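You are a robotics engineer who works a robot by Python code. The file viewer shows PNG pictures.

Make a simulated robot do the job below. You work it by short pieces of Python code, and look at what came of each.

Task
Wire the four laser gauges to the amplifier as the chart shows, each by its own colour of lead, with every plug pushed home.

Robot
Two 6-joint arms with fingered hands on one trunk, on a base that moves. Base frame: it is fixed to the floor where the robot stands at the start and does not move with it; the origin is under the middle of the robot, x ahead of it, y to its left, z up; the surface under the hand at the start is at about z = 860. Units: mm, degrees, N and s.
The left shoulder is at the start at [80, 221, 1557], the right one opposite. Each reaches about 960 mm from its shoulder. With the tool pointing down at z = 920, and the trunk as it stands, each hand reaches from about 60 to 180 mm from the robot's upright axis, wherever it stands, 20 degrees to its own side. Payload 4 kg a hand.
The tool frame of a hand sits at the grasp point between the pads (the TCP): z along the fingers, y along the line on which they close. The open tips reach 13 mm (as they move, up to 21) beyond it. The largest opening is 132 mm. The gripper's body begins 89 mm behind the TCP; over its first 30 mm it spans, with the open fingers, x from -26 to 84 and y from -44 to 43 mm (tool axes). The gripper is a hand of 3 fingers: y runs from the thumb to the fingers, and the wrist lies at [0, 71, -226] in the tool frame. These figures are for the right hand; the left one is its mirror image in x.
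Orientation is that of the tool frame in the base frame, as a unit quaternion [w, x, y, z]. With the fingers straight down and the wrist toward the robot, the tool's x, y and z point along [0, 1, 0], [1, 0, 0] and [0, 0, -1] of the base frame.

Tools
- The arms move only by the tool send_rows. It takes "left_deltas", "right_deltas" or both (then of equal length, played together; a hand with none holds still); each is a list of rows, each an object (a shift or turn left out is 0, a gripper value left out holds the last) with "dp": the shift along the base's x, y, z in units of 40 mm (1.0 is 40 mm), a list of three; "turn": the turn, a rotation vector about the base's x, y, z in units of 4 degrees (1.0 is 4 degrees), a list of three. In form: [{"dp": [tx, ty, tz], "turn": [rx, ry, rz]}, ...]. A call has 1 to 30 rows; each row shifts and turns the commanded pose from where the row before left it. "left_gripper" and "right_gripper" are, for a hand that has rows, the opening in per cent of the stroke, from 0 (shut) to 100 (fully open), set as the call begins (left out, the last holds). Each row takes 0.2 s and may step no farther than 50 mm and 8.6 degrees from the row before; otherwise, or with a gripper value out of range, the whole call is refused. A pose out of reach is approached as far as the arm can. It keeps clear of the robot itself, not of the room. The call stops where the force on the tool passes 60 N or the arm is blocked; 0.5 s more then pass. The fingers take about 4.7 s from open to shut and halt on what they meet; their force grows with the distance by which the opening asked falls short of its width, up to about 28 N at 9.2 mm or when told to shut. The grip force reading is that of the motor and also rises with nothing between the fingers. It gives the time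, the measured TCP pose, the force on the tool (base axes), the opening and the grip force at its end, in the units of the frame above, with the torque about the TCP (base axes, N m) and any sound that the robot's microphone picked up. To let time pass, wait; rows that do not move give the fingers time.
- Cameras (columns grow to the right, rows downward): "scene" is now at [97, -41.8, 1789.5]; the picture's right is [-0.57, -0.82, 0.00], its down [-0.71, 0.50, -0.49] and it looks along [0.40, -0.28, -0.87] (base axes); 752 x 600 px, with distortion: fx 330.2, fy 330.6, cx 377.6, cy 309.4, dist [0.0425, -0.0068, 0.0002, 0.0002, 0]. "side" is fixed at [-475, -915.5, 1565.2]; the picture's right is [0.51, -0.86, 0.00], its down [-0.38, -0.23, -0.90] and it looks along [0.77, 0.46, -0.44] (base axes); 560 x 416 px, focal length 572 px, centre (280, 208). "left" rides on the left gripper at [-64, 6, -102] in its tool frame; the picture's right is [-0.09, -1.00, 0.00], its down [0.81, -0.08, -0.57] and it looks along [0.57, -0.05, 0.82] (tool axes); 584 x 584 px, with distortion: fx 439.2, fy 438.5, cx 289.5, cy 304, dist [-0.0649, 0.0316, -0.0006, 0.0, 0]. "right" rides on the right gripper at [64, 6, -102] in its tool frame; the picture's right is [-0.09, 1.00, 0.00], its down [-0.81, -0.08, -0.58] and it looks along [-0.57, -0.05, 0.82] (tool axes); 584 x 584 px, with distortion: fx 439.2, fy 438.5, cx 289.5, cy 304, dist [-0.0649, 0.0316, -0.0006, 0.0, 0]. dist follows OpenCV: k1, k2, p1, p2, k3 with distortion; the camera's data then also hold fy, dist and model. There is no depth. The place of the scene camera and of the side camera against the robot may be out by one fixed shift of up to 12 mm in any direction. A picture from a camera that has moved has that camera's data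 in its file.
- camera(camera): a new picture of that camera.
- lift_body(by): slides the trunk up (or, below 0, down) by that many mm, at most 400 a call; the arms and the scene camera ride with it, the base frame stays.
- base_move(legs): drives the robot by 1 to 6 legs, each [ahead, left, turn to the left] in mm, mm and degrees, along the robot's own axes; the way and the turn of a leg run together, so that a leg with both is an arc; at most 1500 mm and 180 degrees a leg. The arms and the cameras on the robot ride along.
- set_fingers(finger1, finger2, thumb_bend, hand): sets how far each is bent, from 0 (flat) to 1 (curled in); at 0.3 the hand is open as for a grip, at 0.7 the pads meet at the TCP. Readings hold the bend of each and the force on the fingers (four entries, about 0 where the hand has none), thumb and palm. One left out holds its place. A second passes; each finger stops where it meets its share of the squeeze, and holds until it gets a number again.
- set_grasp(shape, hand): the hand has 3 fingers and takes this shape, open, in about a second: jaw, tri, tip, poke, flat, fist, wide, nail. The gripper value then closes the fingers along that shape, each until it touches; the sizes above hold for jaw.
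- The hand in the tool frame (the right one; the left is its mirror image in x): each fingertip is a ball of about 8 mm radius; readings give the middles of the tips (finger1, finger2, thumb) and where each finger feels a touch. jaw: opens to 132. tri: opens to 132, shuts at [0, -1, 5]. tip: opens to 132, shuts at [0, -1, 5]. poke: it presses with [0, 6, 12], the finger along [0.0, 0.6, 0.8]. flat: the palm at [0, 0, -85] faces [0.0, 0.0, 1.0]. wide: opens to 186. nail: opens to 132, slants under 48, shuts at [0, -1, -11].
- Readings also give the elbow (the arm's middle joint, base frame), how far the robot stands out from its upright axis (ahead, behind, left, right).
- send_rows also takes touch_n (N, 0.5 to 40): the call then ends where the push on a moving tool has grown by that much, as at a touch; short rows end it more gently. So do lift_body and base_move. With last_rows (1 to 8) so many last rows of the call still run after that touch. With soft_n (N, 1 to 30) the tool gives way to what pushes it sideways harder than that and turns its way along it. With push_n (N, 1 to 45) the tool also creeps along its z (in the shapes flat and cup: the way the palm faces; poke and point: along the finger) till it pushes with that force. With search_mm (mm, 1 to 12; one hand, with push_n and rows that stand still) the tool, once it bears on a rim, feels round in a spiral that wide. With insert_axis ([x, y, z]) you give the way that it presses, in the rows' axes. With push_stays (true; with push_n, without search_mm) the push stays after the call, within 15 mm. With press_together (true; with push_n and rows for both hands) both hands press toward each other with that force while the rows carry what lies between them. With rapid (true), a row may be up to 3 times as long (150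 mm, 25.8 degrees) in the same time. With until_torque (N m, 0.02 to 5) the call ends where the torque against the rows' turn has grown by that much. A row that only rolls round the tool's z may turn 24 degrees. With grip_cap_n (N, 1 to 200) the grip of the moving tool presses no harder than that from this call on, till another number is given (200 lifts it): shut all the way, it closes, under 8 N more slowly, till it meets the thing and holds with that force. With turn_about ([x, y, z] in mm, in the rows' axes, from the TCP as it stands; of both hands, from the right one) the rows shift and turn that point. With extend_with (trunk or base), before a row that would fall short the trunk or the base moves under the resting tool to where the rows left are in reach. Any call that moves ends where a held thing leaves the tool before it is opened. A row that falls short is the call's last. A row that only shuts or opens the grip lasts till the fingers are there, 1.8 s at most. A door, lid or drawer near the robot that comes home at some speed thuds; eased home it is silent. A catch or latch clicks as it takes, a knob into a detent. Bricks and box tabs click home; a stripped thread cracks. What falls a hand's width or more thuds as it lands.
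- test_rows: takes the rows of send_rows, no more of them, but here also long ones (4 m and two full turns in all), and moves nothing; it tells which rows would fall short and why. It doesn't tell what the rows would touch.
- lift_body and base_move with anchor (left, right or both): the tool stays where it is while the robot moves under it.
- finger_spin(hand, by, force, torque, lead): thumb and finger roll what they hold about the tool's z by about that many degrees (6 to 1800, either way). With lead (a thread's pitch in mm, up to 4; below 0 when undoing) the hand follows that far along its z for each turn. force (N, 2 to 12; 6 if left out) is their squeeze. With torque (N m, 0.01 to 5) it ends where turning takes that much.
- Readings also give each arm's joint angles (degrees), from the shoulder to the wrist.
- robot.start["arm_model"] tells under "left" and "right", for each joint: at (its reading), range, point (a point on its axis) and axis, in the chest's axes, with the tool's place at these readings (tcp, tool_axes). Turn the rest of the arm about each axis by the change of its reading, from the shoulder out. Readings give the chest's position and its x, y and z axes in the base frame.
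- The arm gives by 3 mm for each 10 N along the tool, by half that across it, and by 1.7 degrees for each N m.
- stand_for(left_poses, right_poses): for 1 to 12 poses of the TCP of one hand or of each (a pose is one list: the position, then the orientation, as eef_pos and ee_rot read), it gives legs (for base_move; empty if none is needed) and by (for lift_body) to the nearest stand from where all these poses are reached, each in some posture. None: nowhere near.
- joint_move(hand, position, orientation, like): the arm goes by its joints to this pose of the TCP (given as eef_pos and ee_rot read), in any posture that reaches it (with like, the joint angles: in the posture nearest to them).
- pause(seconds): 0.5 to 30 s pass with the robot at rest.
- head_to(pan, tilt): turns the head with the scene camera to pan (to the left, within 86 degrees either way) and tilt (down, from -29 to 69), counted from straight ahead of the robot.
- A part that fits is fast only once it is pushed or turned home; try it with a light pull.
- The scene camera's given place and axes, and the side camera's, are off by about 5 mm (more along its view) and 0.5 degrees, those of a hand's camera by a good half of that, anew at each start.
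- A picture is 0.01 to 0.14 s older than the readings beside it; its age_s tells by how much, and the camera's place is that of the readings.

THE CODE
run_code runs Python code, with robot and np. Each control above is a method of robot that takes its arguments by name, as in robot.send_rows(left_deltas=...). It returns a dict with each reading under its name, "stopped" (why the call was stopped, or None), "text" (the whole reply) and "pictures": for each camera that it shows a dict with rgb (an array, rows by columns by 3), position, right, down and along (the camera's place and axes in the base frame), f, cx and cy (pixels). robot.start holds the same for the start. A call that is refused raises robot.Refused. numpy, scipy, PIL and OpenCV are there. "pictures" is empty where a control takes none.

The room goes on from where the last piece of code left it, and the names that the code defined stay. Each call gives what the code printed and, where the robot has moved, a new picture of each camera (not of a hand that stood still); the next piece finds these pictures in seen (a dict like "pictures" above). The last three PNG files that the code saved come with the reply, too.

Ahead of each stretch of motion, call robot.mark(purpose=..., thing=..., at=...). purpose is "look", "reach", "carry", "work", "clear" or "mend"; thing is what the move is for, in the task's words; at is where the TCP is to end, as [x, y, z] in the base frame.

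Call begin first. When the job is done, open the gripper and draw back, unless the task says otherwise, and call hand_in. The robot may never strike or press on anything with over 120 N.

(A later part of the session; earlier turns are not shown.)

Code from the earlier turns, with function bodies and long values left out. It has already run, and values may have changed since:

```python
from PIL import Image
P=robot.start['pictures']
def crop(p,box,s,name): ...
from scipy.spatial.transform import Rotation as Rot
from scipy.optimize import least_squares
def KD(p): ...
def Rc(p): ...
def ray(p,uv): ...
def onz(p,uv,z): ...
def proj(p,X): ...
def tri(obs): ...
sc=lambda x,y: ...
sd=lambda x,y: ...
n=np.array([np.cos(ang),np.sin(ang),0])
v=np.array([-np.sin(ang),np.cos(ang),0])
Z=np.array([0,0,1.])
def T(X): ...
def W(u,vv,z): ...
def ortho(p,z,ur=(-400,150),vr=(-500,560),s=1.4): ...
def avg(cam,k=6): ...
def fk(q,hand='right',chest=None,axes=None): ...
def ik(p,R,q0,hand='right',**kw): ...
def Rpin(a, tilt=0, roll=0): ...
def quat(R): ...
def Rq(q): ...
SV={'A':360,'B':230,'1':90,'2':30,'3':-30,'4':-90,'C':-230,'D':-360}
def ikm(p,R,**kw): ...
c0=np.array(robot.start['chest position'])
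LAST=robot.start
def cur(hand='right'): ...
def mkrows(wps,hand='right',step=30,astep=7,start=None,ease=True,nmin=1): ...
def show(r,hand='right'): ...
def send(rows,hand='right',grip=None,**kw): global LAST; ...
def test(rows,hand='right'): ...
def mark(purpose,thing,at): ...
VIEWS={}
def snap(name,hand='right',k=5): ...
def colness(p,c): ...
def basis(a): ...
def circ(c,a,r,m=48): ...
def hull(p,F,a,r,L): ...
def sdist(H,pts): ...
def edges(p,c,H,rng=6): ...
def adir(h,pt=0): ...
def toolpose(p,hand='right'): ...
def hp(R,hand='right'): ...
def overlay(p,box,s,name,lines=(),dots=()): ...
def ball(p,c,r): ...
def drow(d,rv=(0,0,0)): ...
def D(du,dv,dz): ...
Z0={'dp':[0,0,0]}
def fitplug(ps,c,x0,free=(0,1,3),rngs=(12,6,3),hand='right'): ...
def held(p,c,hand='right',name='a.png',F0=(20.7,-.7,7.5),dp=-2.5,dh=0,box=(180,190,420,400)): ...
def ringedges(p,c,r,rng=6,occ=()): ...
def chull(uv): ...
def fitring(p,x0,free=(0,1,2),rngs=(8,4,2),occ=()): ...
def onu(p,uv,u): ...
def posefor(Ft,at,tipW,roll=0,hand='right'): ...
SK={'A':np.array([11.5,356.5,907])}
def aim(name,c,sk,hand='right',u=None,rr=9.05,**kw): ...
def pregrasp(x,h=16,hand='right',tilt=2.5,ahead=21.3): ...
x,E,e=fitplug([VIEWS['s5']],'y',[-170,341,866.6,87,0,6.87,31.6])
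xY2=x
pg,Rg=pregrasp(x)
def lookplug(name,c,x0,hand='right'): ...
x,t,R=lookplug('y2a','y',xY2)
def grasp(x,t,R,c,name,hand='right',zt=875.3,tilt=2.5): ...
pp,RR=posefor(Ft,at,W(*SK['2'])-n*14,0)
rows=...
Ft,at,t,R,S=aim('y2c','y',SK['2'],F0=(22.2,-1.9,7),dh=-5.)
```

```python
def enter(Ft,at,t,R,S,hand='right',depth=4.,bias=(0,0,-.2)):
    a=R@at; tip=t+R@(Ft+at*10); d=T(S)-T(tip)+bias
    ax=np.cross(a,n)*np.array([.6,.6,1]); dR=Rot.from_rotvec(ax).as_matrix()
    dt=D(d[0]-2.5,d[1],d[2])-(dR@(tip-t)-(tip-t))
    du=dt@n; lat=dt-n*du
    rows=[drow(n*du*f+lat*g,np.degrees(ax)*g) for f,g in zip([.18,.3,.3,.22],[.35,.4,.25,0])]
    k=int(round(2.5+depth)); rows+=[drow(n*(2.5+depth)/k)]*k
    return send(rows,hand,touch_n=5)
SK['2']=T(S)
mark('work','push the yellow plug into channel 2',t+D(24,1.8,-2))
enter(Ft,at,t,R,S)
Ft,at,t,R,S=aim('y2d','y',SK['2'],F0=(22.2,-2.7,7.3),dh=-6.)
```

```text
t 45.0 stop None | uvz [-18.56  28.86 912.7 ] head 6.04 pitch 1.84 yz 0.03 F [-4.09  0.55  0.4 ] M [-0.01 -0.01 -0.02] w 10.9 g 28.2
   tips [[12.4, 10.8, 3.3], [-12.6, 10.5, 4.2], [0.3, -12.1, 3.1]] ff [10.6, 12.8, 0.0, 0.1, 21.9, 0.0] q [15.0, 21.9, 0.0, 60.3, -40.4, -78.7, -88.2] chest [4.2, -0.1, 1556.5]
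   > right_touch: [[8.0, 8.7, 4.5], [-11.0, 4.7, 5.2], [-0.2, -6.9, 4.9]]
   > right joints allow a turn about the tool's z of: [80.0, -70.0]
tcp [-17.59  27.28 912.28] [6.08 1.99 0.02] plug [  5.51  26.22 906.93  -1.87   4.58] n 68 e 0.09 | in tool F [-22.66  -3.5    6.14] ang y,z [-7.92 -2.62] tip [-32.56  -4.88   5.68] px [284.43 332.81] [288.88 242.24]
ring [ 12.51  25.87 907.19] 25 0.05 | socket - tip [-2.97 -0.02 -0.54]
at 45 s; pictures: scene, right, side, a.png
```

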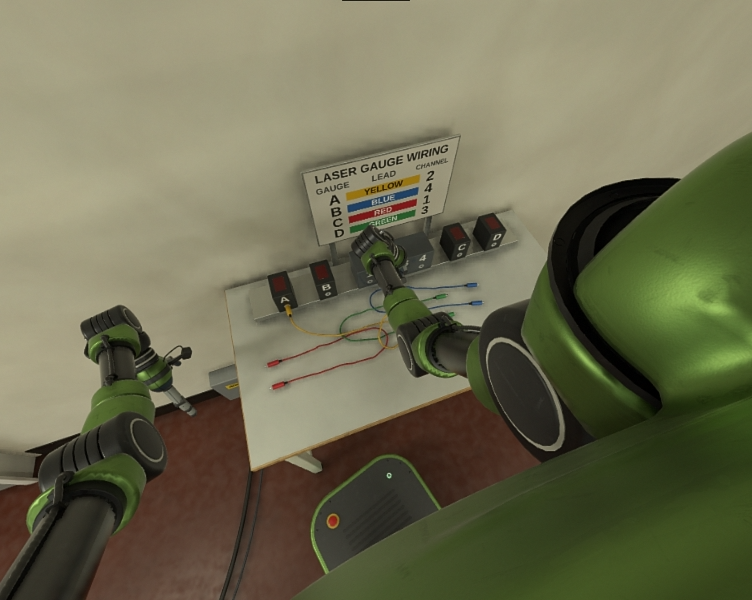

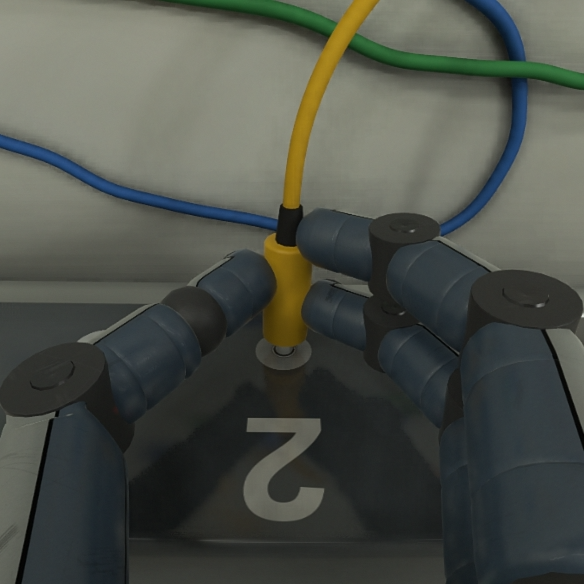

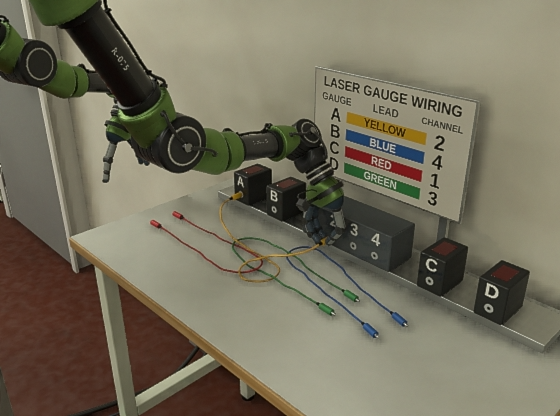

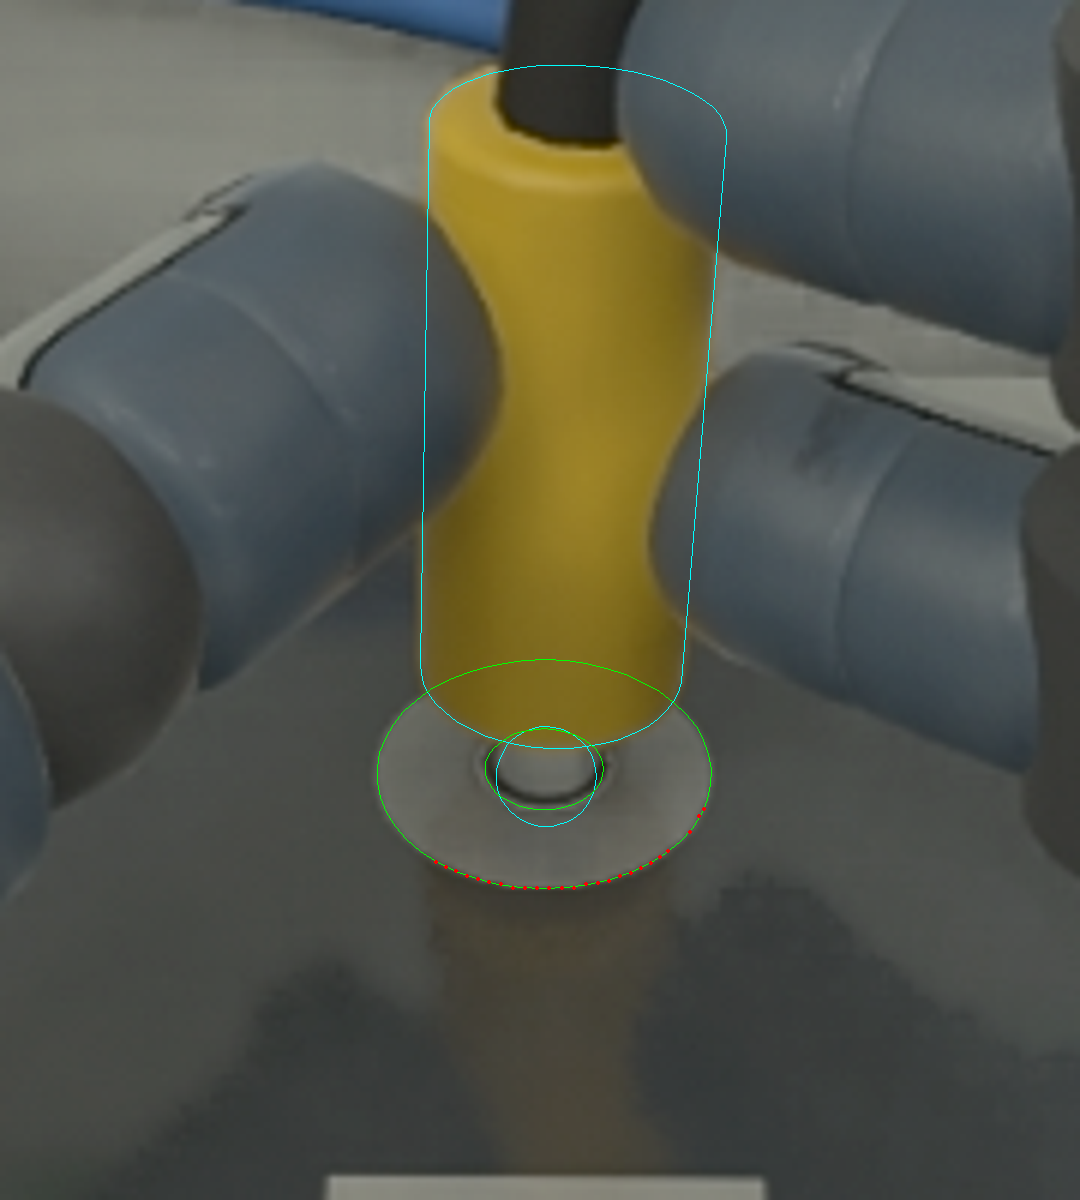

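```python
send([drow(D(.5,-.35,.6))]*2+[drow(D(.85,0,0))]*10,touch_n=14)
Ft,at,t,R,S=aim('y2e','y',SK['2'],F0=(22.2,-2.7,7.3),dh=-6.)
```

```text
t 47.8 stop None | uvz [-11.48  27.56 913.4 ] head 6.04 pitch 1.59 yz 0.24 F [-10.55   1.09   1.  ] M [-0.01  0.06  0.01] w 11.0 g 27.3
   tips [[12.4, 10.8, 3.3], [-12.6, 10.5, 4.2], [0.3, -12.1, 3.1]] ff [13.4, 13.3, 0.0, 0.0, 21.9, 0.1] q [15.1, 23.7, 0.0, 57.7, -40.4, -78.2, -88.0] chest [2.9, -0.5, 1556.5]
   > right_touch: [[8.1, 7.9, 4.4], [-11.1, 5.3, 5.5], [-0.7, -6.8, 5.4]]
   > right joints allow a turn about the tool's z of: [60.0, -70.0]
   > heard: snap
tcp [-11.41  26.64 912.39] [6.03 1.58 0.08] plug [ 11.33  25.82 906.86  -1.24   3.88] n 68 e 0.16 | in tool F [-22.37  -3.2    6.14] ang y,z [-7.25 -2.33] tip [-32.28  -4.47   5.73] px [285.27 332.01] [288.51 241.38]
ring [ 11.32  25.77 907.29] 16 0.07 | socket - tip [-9.98  0.16 -0.25]
at 48 s; pictures: scene, right, side, a.png
```

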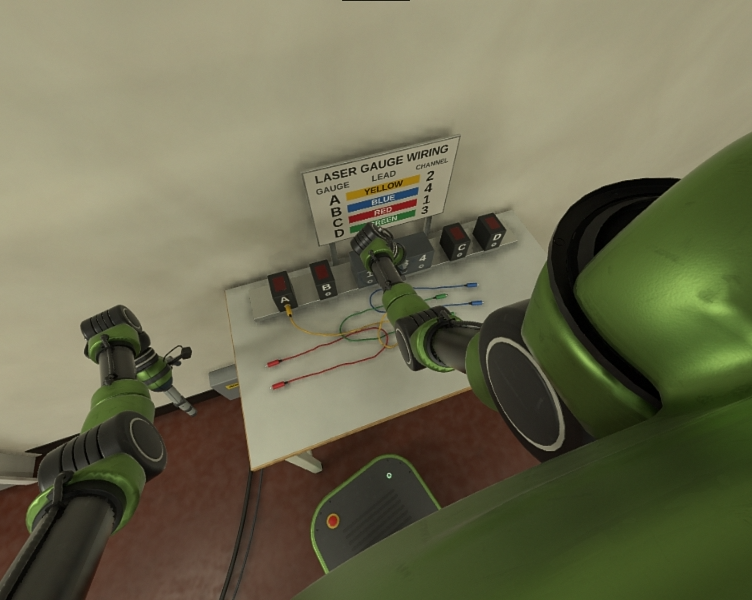

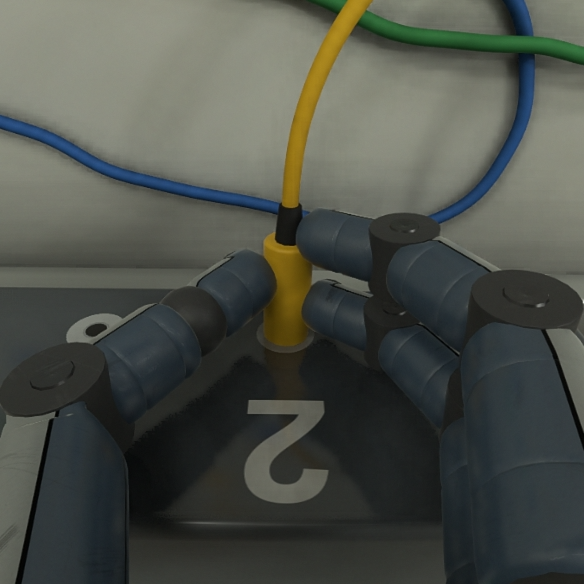

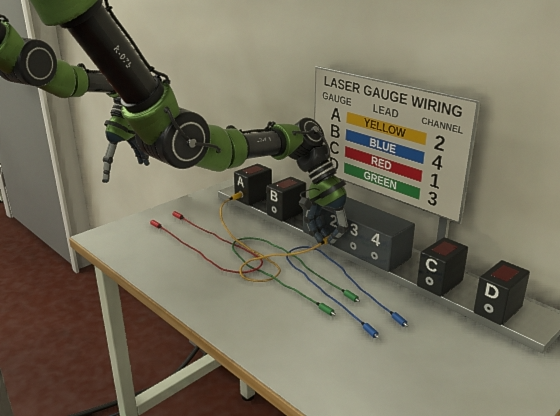

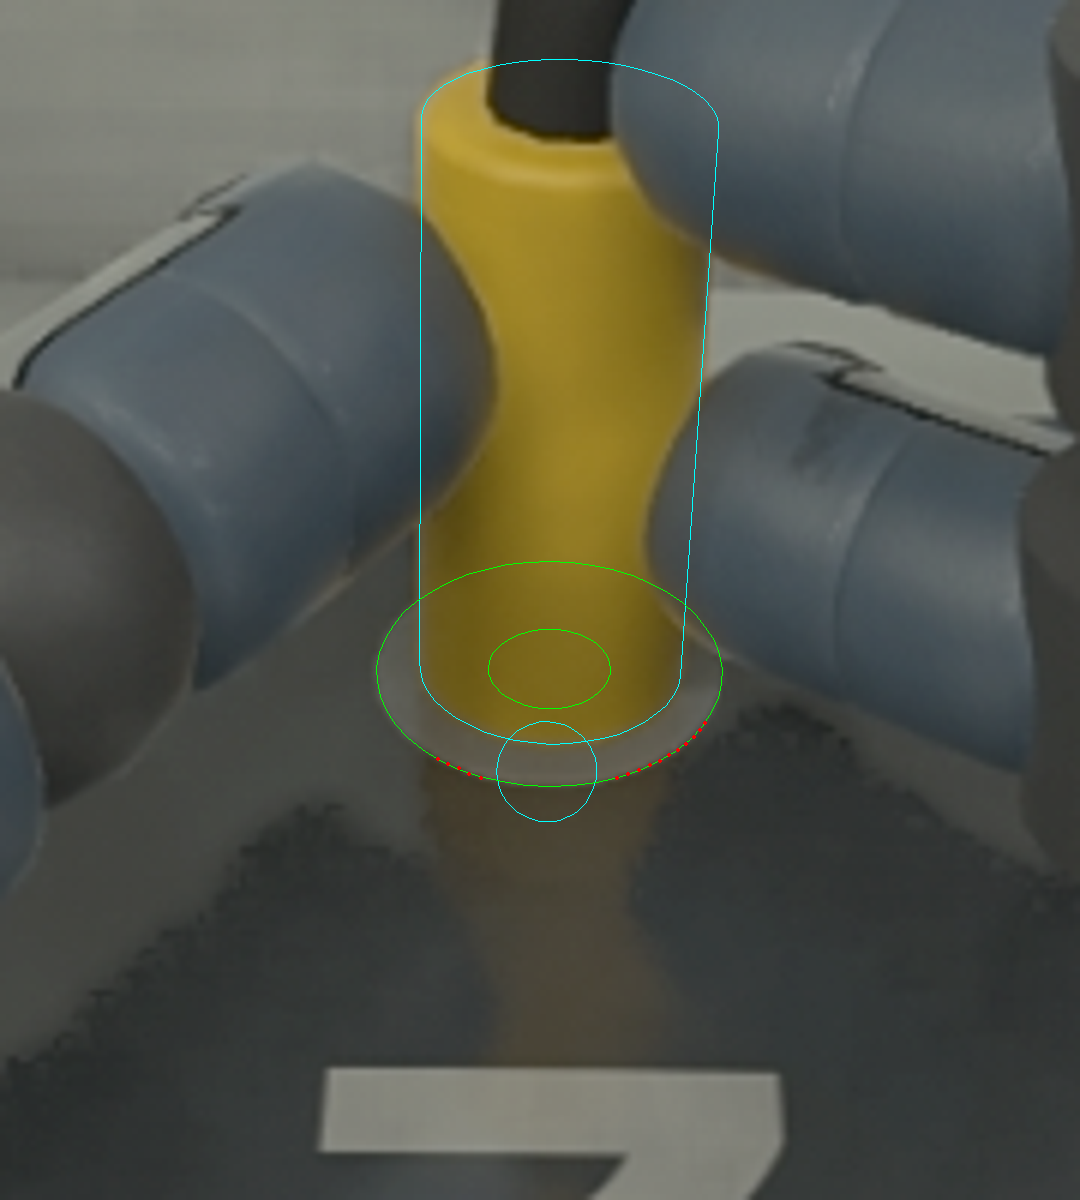

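```python
def Ftab(hand='right',key='_force'): return np.array([n,v,Z])@np.array(LAST[hand+key])
def pull(hand='right',k=2.35):
    d=(-Ftab(hand)[0]+2.6)/k
    return send([drow(-n*d/4)]*4+[Z0]*2,hand)
mark('work','light pull on the yellow plug in channel 2',t-n*1)
pull()
Ft,at,t,R,S=aim('y2f','y',SK['2'],F0=(22.2,-2.7,7.3),dh=-6.)
Image.fromarray(ortho(avg('side'),870)).save('b.png')
def ik2(p,R,q0,**kw):
    idx=[0,1,3,4,5,6]
    def f(x):
        q=np.zeros(7);q[idx]=x;pp,RR,_=fk(q,**kw)
        return np.r_[pp-p,200*Rot.from_matrix(RR@R.T).as_rotvec()]
    r=least_squares(f,np.array(q0,float)[idx],method='lm'); q=np.zeros(7);q[idx]=r.x;return q,np.linalg.norm(r.fun)
ps={'G1':(W(-93,-111,874),Rpin(-95,2.5)),'G2':(W(-166,-107,874),Rpin(-90,2.5)),'B1':(W(-86,-229,874),Rpin(-103,2.5)),'B2':(W(-154,-211,874),Rpin(-103,2.5)),'D':(W(-8,-364,913),Rpin(3,2.5))}
for d in [(30,-60,20),(50,-80,20),(50,-80,30),(40,-110,30),(0,-120,30),(70,-100,30),(100,-60,30),(120,-20,30)]:
    out=[]
    for k,(p_,R_) in ps.items():
        q,e=ik2(p_,R_,[40,20,0,60,-15,-105,-20] if k!='D' else [50,30,0,45,-40,-55,-105],chest=c0+d); out.append('%s el%.0f wr%.1f e%.0f'%(k,q[3],q[5],e))
    print(d,out)
```

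```text
t 49.4 stop None | uvz [-11.76  28.21 913.6 ] head 6.04 pitch 2.06 yz 0.16 F [ 3.5   0.84 -1.2 ] M [ 0.01 -0.03  0.01] w 10.8 g 28.1
   tips [[12.2, 9.9, 3.1], [-12.6, 10.5, 4.2], [0.3, -12.1, 3.1]] ff [10.3, 11.5, 0.0, 0.0, 19.8, 0.0] q [15.0, 22.6, 0.0, 59.7, -40.4, -78.5, -88.2] chest [5.7, -0.7, 1557.2]
   > left_mean force: [-0.03, -0.23, -0.33]
   > right_mean force: [2.83, 0.05, -0.01]
   > right_touch: [[7.7, 7.3, 5.0], [-11.3, 4.4, 5.4], [-1.3, -6.7, 5.5]]
   > right joints allow a turn about the tool's z of: [70.0, -70.0]
tcp [-11.49  26.8  912.31] [6.14 2.02 0.01] plug [ 12.03  25.88 906.23  -1.36   2.79] n 66 e 0.10 | in tool F [-23.05  -3.43   6.9 ] ang y,z [-7.49 -0.8 ] tip [-32.97  -4.73   6.76] px [284.8  332.24] [288.4  243.72]
ring [ 12.17  25.8  906.27] 12 0.06 | socket - tip [-9.84  0.15 -0.45]
(30, -60, 20) ['G1 el44 wr-107.9 e0', 'G2 el66 wr-113.6 e0', 'B1 el12 wr-91.4 e11', 'B2 el47 wr-107.9 e0', 'D el12 wr-39.2 e10']
(50, -80, 20) ['G1 el54 wr-111.6 e0', 'G2 el72 wr-115.0 e0', 'B1 el25 wr-99.4 e0', 'B2 el57 wr-111.0 e0', 'D el31 wr-47.0 e0']
(50, -80, 30) ['G1 el50 wr-109.3 e0', 'G2 el69 wr-113.2 e0', 'B1 el12 wr-91.8 e1', 'B2 el53 wr-108.9 e0', 'D el24 wr-43.7 e0']
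(40, -110, 30) ['G1 el52 wr-110.6 e0', 'G2 el71 wr-114.5 e0', 'B1 el29 wr-100.6 e0', 'B2 el58 wr-111.0 e0', 'D el36 wr-49.8 e0']
(0, -120, 30) ['G1 el41 wr-106.6 e0', 'G2 el64 wr-113.7 e0', 'B1 el12 wr-92.1 e7', 'B2 el51 wr-109.5 e0', 'D el15 wr-44.9 e0']
(70, -100, 30) ['G1 el59 wr-112.1 e0', 'G2 el75 wr-114.3 e0', 'B1 el38 wr-103.9 e0', 'B2 el61 wr-111.1 e0', 'D el43 wr-49.9 e0']
(100, -60, 30) ['G1 el59 wr-111.0 e0', 'G2 el75 wr-112.1 e0', 'B1 el33 wr-100.4 e0', 'B2 el58 wr-108.5 e0', 'D el35 wr-44.3 e0']
(120, -20, 30) ['G1 el56 wr-108.7 e0', 'G2 el72 wr-109.5 e0', 'B1 el12 wr-89.5 e2', 'B2 el52 wr-104.9 e0', 'D el12 wr-33.4 e3']
at 49 s; pictures: scene, side, a.png, b.png
```

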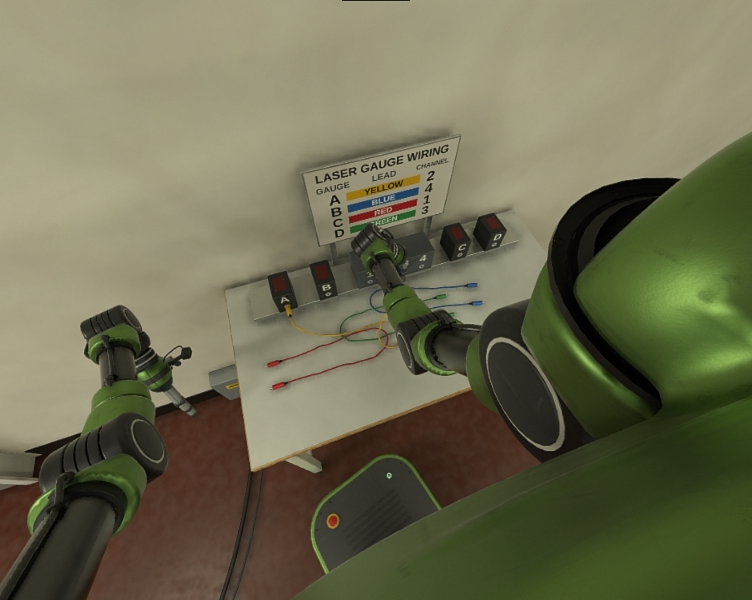

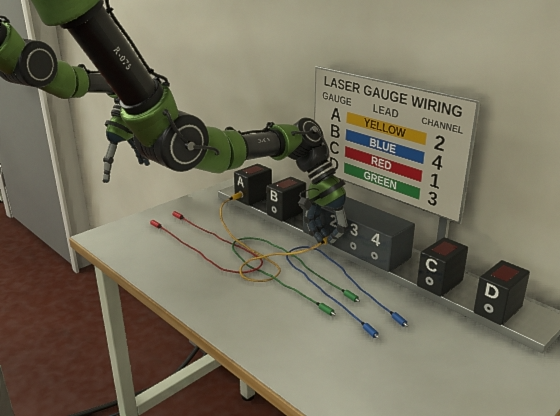

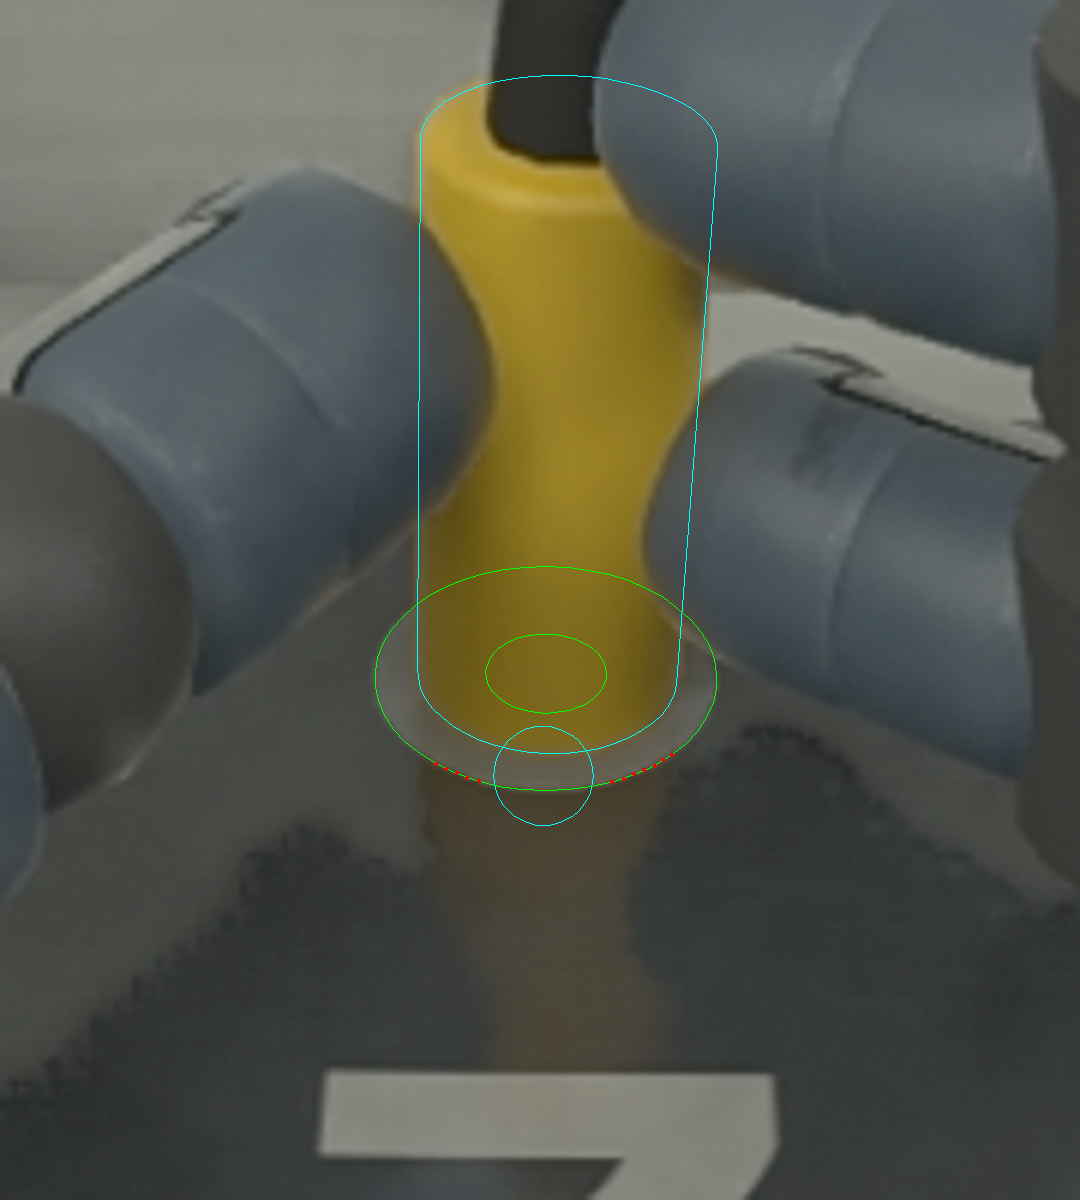

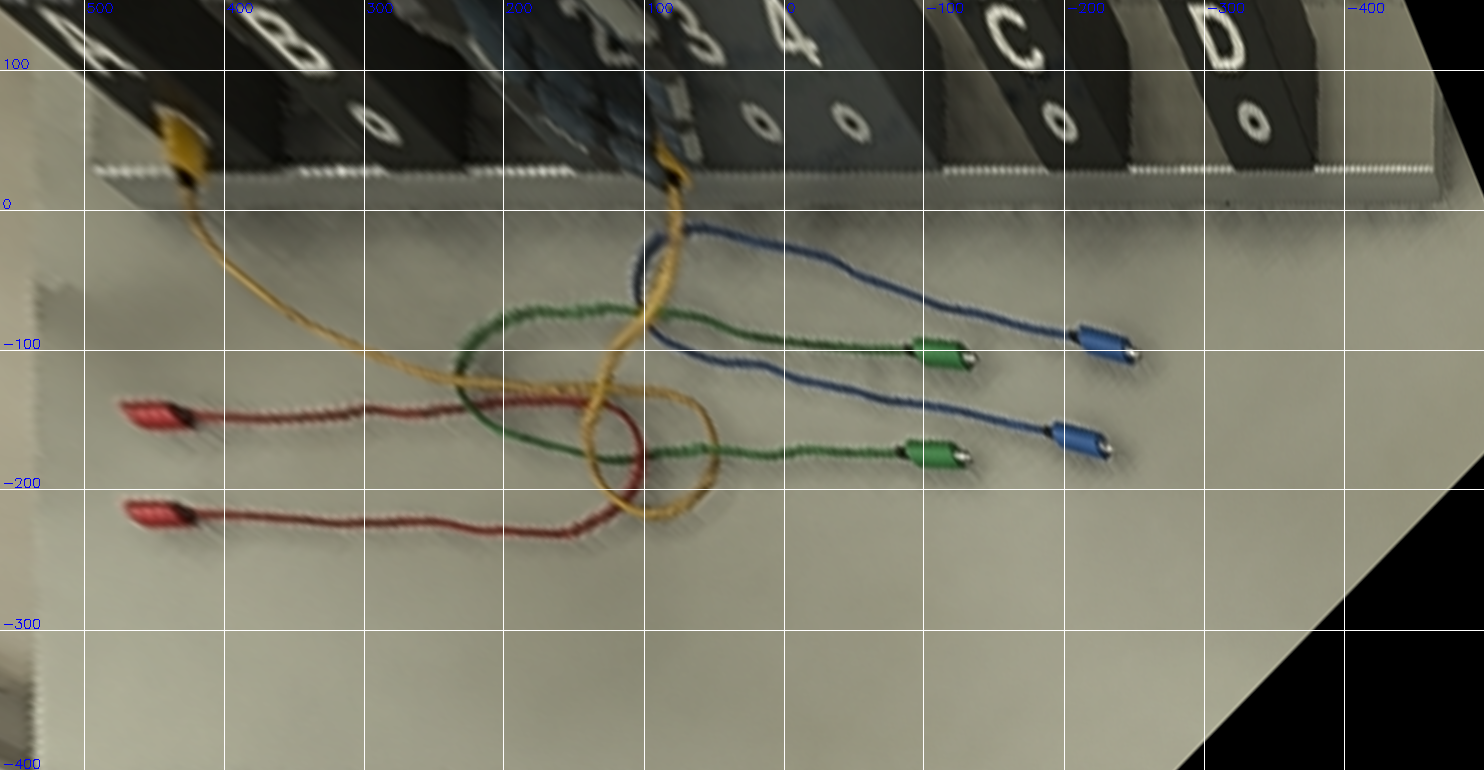

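```python
def release(t,R,thing,hand='right'):
    mark('clear',thing,t-R[:,2]*32-n*12)
    send([drow(D(.55,0,0))]*2+[Z0],hand,grip=20)
    return [(t-R[:,2]*16-n*3,R),(t-R[:,2]*32-n*14,R)]
w0=[(t-R[:,2]*16-n*3,R),(t-R[:,2]*32-n*14,R)]
rows=mkrows(w0+[(W(-80,-80,930),Rpin(-50,2.5))],start=(t,R),step=20); test(rows)
print(T(tri([(P['scene'],(222,383)),(P['left'],(90,102))])[0]))
release(t,R,'yellow plug in channel 2')
mark('reach','green lead, first plug',W(-93,-111,874))
send(rows)
LAST=robot.base_move(legs=[[68,-90,8]],anchor='right'); show(LAST); print(LAST['robot x, y, heading'],LAST['left_eef_pos'])
LAST=robot.lift_body(by=28,anchor='right'); show(LAST)
p=snap('g1a')
Image.fromarray(ortho(p,866.6,(-250,50),(-300,100),3)).save('a.png')
```

```text
every row is in reach
right fingertips at the last pose, as now bent (base frame): [[485.0, -495.0, 928.0], [496.0, -517.0, 928.0], [471.0, -516.0, 928.0]]
[194.44 876.31  78.42]
t 51.0 stop None | uvz [-12.91  27.49 914.3 ] head 6.15 pitch 1.84 yz 0.03 F [ 0.1  -0.39  0.4 ] M [ 0.04  0.04 -0.03] w 27.5 g 0.1
   tips [[12.4, 19.5, 4.5], [-11.7, 21.1, 4.7], [0.7, -22.0, 4.3]] ff [0.0, 0.1, 0.0, 0.0, 0.1, 0.0] q [15.1, 22.8, 0.0, 59.3, -40.4, -78.4, -88.2] chest [4.6, -1.9, 1555.6]
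   > right joints allow a turn about the tool's z of: [70.0, -70.0]
t 54.0 stop None | uvz [-81.87 -79.68 932.6 ] head -50.15 pitch 2.32 yz -0.01 F [0.74 0.72 0.8 ] M [0.02 0.03 0.02] w 27.5 g 0.0
   tips [[12.4, 19.5, 4.5], [-11.7, 21.1, 4.7], [0.7, -22.0, 4.3]] ff [0.0, 0.0, 0.0, 0.1, 0.0, 0.0] q [28.7, 23.7, 0.0, 61.0, -33.9, -106.4, -56.1] chest [4.5, -2.2, 1555.6]
   > right joints allow a turn about the tool's z of: [30.0, -110.0]
t 57.1 stop None | uvz [-83.02 -77.71 933.  ] head -49.90 pitch 2.36 yz 0.14 F [-0.61  0.35  0.9 ] M [ 0.   -0.01 -0.01] w 27.5 g 0.0
   tips [[12.4, 19.5, 4.5], [-11.7, 21.1, 4.7], [0.7, -22.0, 4.3]] ff [0.1, 0.0, 0.1, 0.0, 0.0, 0.1] q [34.8, 2.4, 0.0, 89.8, -34.7, -113.5, -59.1] chest [77.1, -84.4, 1558.0]
[75.4, -85.9, 8.1] [638.0, 215.3, 941.7]
t 58.2 stop None | uvz [-83.13 -78.46 932.5 ] head -49.90 pitch 2.36 yz 0.14 F [0.72 0.4  0.2 ] M [ 0.02 -0.01  0.02] w 27.5 g 0.0
   tips [[12.4, 19.5, 4.5], [-11.7, 21.1, 4.7], [0.7, -22.0, 4.3]] ff [0.0, 0.0, 0.1, 0.1, 0.1, 0.1] q [34.7, 3.0, 0.0, 84.4, -33.6, -109.5, -56.1] chest [77.5, -85.3, 1583.9]
at 58 s; pictures: scene, right, left, side, a.png
```

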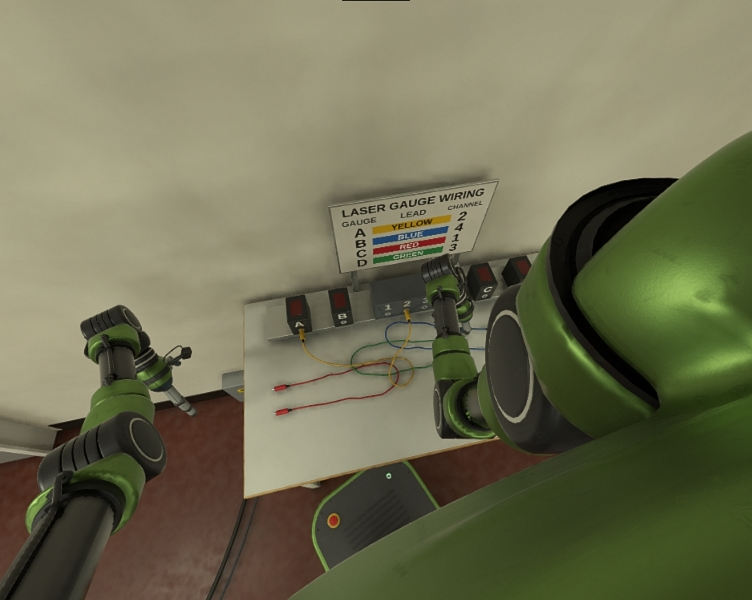

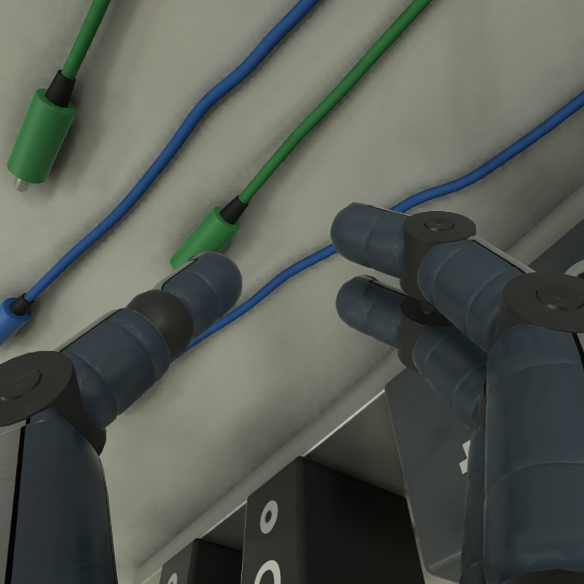

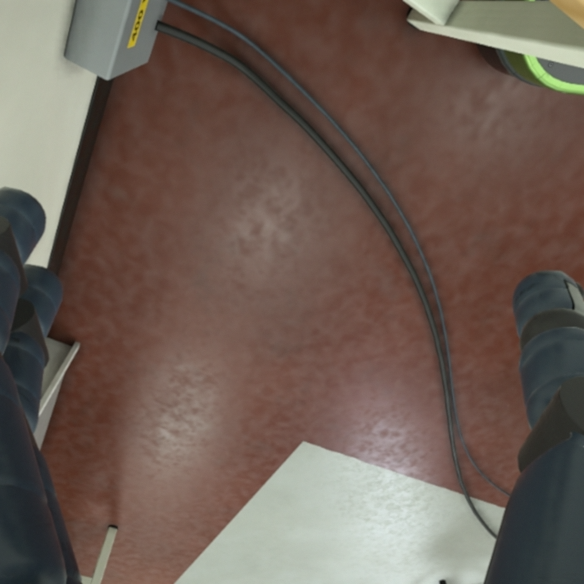

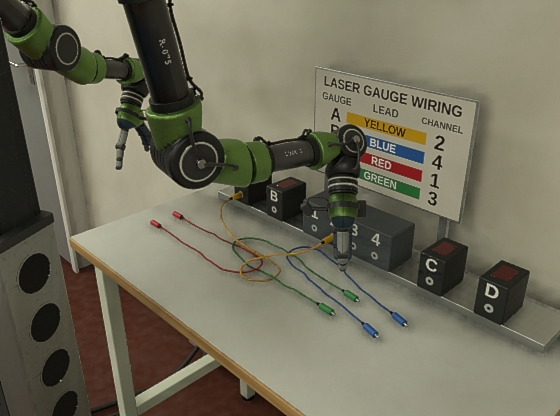

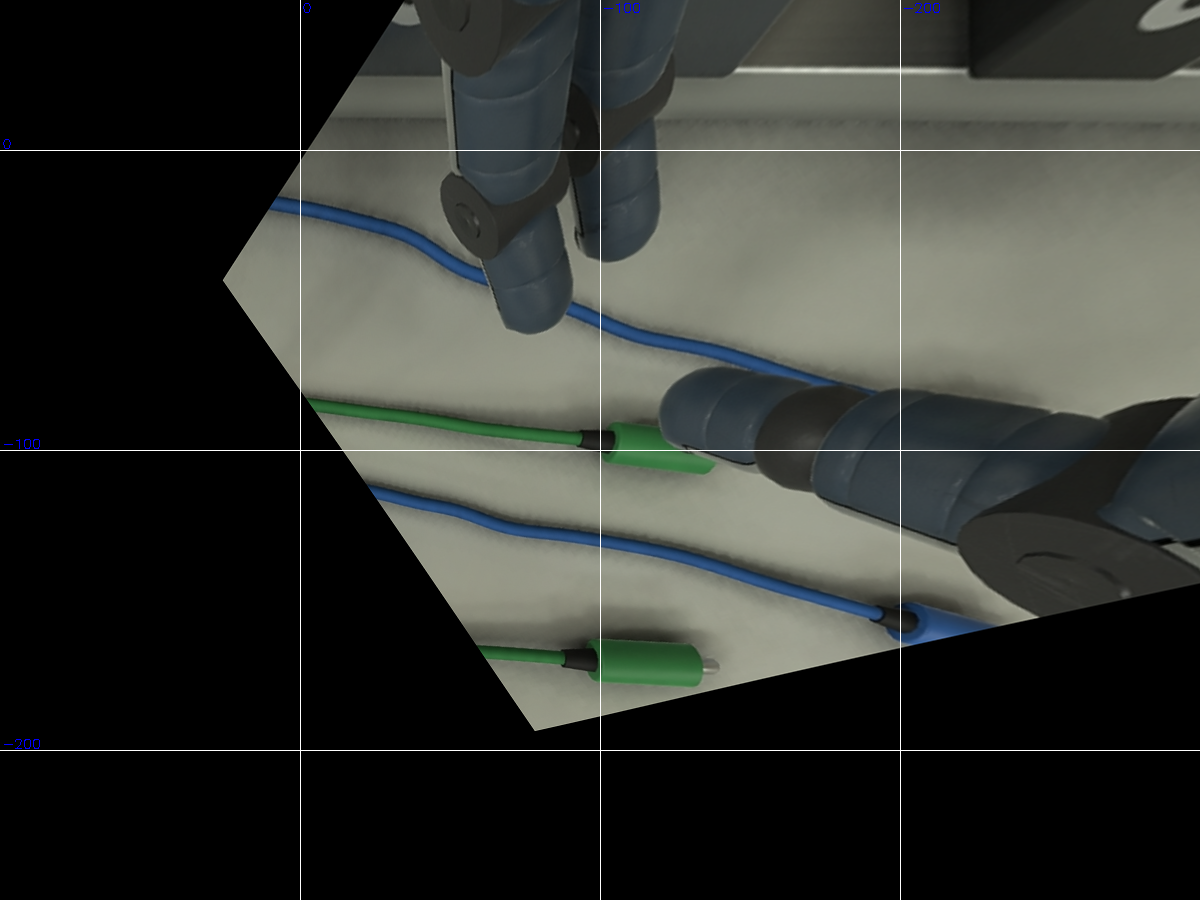

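```python
xG1,E,e=fitplug([p],'g',[-100,-136,866.6,-96,0,6.87,31.4]); print(xG1,len(E[0]),e)
xG2,E,e=fitplug([p],'g',[-172,-131,866.6,-92,0,6.87,31.4]); print(xG2,len(E[0]),e)
print(fitplug([p],'g',xG2,free=(0,1,3,5,6),rngs=(3,2))[0])
print(fitring(p,np.r_[onu(p,(268.5,517),11),9.05],rngs=(4,3,2))[0])
t,R=toolpose(p)
def pregrasp(x,h=16,hand='right',tilt=2.5,ahead=20.6):
    R=Rpin(x[3],tilt); return W(*x[:3])-R@np.array([-ahead,-.7,7.7])+Z*h,R
pg,Rg=pregrasp(xG1,16)
rows=mkrows([(pg,Rg)],start=(t,R),step=20); r=robot.test_rows(right_deltas=rows)['text']; print(r)
if r.startswith('every'):
    send(rows); x,t,R=lookplug('g1b','g',xG1)
```

```text
[-101.09 -134.95  866.6   -96.77    0.      6.87   31.4 ] 62 0.11278736797740493
[-171.63 -129.52  866.6   -93.07    0.      6.87   31.4 ] 110 0.1127728769894405
[-171.62 -129.5   866.6   -93.09    0.      6.91   31.43]
[   7.14 -230.38  908.66    9.05]
right hand would fall short: row 7 (row 7: joint 5 at its end (1 is at the shoulder); short by 6.0 mm and 7.0 degrees; no clear posture reaches the last pose from here; it does with the base 100.0 mm ahead and 0.0 to the left; it does with the tool turned by [6.0, -14.0, 1.0] degrees about the base axes; with extend_with the robot looks for a place from which the rows are in reach)
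right fingertips at the last pose, as now bent (base frame): [[480.0, -537.0, 885.0], [472.0, -559.0, 886.0], [437.0, -532.0, 887.0]]
at 58 s; pictures: scene, side
```

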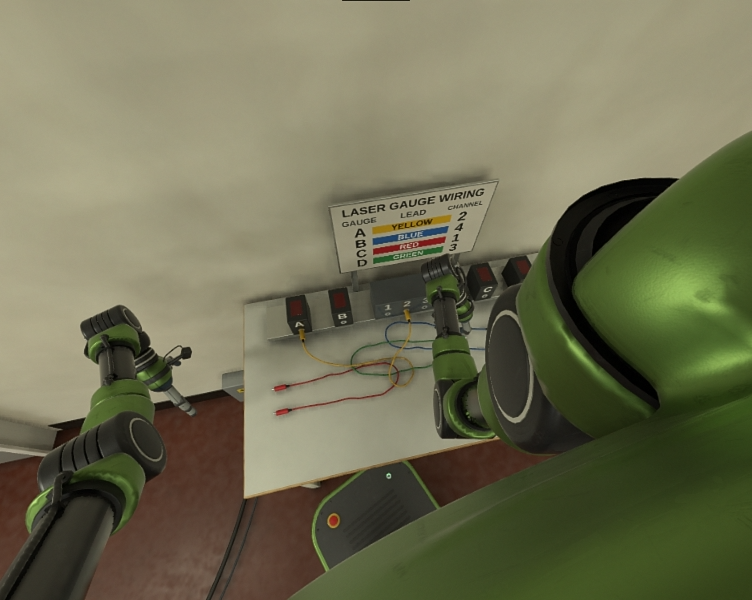

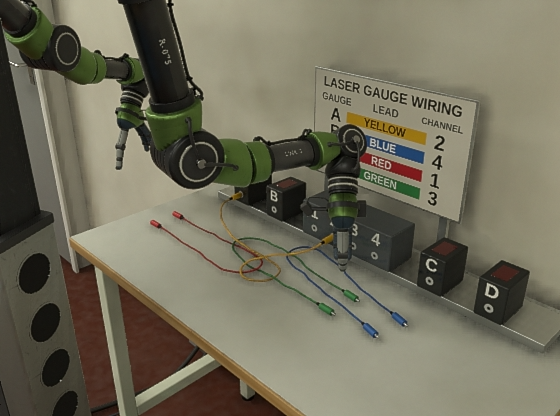

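```python
def ikc(p_,R_): return ik2(p_,R_,LAST['right_joint angles'],chest=LAST['chest position'],axes=LAST['chest axes'])
print(ikc(t,R),LAST['right_joint angles'])
for nm,xx in [('G1',xG1),('G2',xG2),('B1',[-99,-252,866.6,-103]),('B2',[-165,-233,866.6,-105])]:
    for h,roll in [(0,0),(0,2),(8,0),(14,2),(14,4)]:
        pg,Rg=pregrasp(xx,h); Rg=Rpin(xx[3],2.5,roll)
        rows=mkrows([(pg,Rg)],start=(t,R),step=20)
        print(nm,h,roll,ikc(pg,Rg)[0].round(1),robot.test_rows(right_deltas=rows)['text'][:130].split('\n')[0],len(rows))
```

```text
(array([  34.25,    3.34,    0.  ,   83.69,  -33.64, -109.74,  -55.57]), np.float64(6.402803630659166e-13)) [34.7, 3.0, 0.0, 84.4, -33.6, -109.5, -56.1]
G1 0 0 [  45.3   11.6    0.    63.3  -12.9 -113.   -15.5] every row is in reach 9
G1 0 2 [  45.6   10.1    0.    65.8  -12.5 -111.9  -15.7] every row is in reach 9
G1 8 0 [  45.3   11.1    0.    65.5  -13.1 -114.6  -15.9] every row is in reach 9
G1 14 2 [  45.6    9.2    0.    69.4  -12.8 -114.6  -16.4] every row is in reach 9
G1 14 4 [  45.9    7.8    0.    71.5  -12.4 -113.4  -16.5] every row is in reach 9
G2 0 0 [  48.1   -0.2    0.    77.9  -17.4 -114.   -23. ] every row is in reach 9
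G2 0 2 [  48.6   -1.5    0.    79.7  -16.9 -112.5  -23.3] every row is in reach 9
G2 8 0 [  48.1   -0.6    0.    79.7  -17.6 -115.4  -23.5] every row is in reach 9
G2 14 2 [  48.6   -2.1    0.    82.8  -17.2 -114.9  -24. ] every row is in reach 9
G2 14 4 [  49.1   -3.3    0.    84.5  -16.6 -113.4  -24.2] every row is in reach 9
B1 0 0 [  58.6   25.2    0.    43.1  -16.8 -104.8  -20.6] every row is in reach 11
B1 0 2 [  58.9   23.1    0.    46.9  -16.3 -104.6  -21.2] every row is in reach 11
B1 8 0 [  58.6   24.2    0.    46.2  -16.9 -106.9  -21.2] every row is in reach 11
B1 14 2 [  58.9   21.6    0.    51.8  -16.6 -107.8  -22.2] every row is in reach 10
B1 14 4 [  59.3   19.9    0.    54.8  -16.1 -107.1  -22.6] every row is in reach 10
B2 0 0 [  61.8   12.     0.    62.8  -18.2 -110.7  -23.9] every row is in reach 11
B2 0 2 [  62.3   10.6    0.    65.1  -17.6 -109.7  -24.2] every row is in reach 11
B2 8 0 [  61.8   11.5    0.    64.9  -18.4 -112.2  -24.4] every row is in reach 11
B2 14 2 [  62.3    9.7    0.    68.7  -17.9 -112.3  -25.1] every row is in reach 10
B2 14 4 [  62.7    8.4    0.    70.9  -17.3 -111.1  -25.4] every row is in reach 10
at 58 s; pictures: scene, side
```

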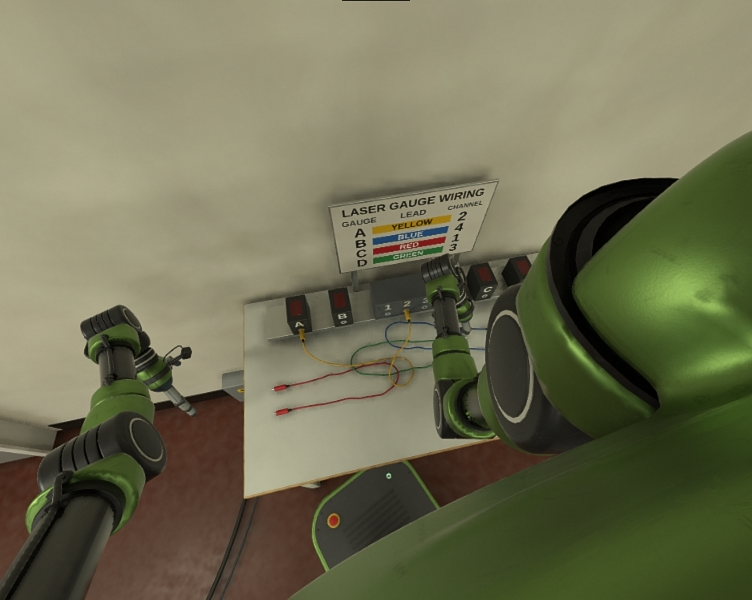

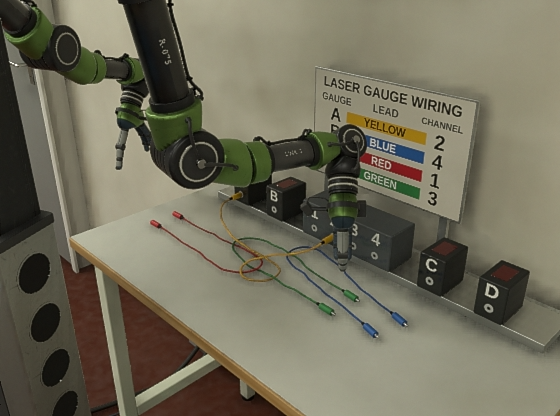

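```python
def go(wps,t,R,**kw):
    grip=kw.pop('grip',None)
    rows=mkrows(wps,start=(t,R),**kw)
    # wrist check along the way
    q=np.array(LAST['right_joint angles']); pp=t.copy(); RR=R.copy(); lo=0; el=99
    for r_ in rows:
        pp=pp+40*np.array(r_['dp']); RR=Rot.from_rotvec(np.radians(4*np.array(r_['turn']))).as_matrix()@RR
        q,e=ik2(pp,RR,q,chest=LAST['chest position'],axes=LAST['chest axes']); lo=min(lo,q[5]); el=min(el,q[3])
    r=robot.test_rows(right_deltas=rows)['text']; print(len(rows),'wrist %.1f elbow %.1f'%(lo,el),r.split('\n')[0])
    assert r.startswith('every') and lo>-115.6
    return send(rows,grip=grip)
pg,Rg=pregrasp(xG1,17); Rg=Rpin(xG1[3],2.5,5)
go([(pg,Rg)],t,R,step=20)
x,t,R=lookplug('g1b','g',xG1)
```

```text
9 wrist -113.7 elbow 73.3 every row is in reach
t 60.5 stop None | uvz [ -97.35 -114.82  891.5 ] head -96.91 pitch 2.73 yz 5.07 F [-0.56  0.16  0.7 ] M [-0.    0.01 -0.01] w 27.5 g 0.1
   tips [[12.4, 19.5, 4.5], [-11.7, 21.1, 4.7], [0.7, -22.0, 4.3]] ff [0.0, 0.0, 0.0, 0.0, 0.0, 0.0] q [46.4, 6.7, 0.0, 73.8, -12.5, -113.2, -17.3] chest [77.7, -85.5, 1583.8]
   > right joints allow a turn about the tool's z of: [190.0, -150.0]
tcp [ -96.63 -114.95  890.32] [-96.88   2.64   4.96] plug [-100.37 -134.92  866.6   -97.05] 121 0.1 free z [-100.35 -134.81  866.81  -97.05] 0.09
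at 61 s; pictures: scene, right, side, a.png
```

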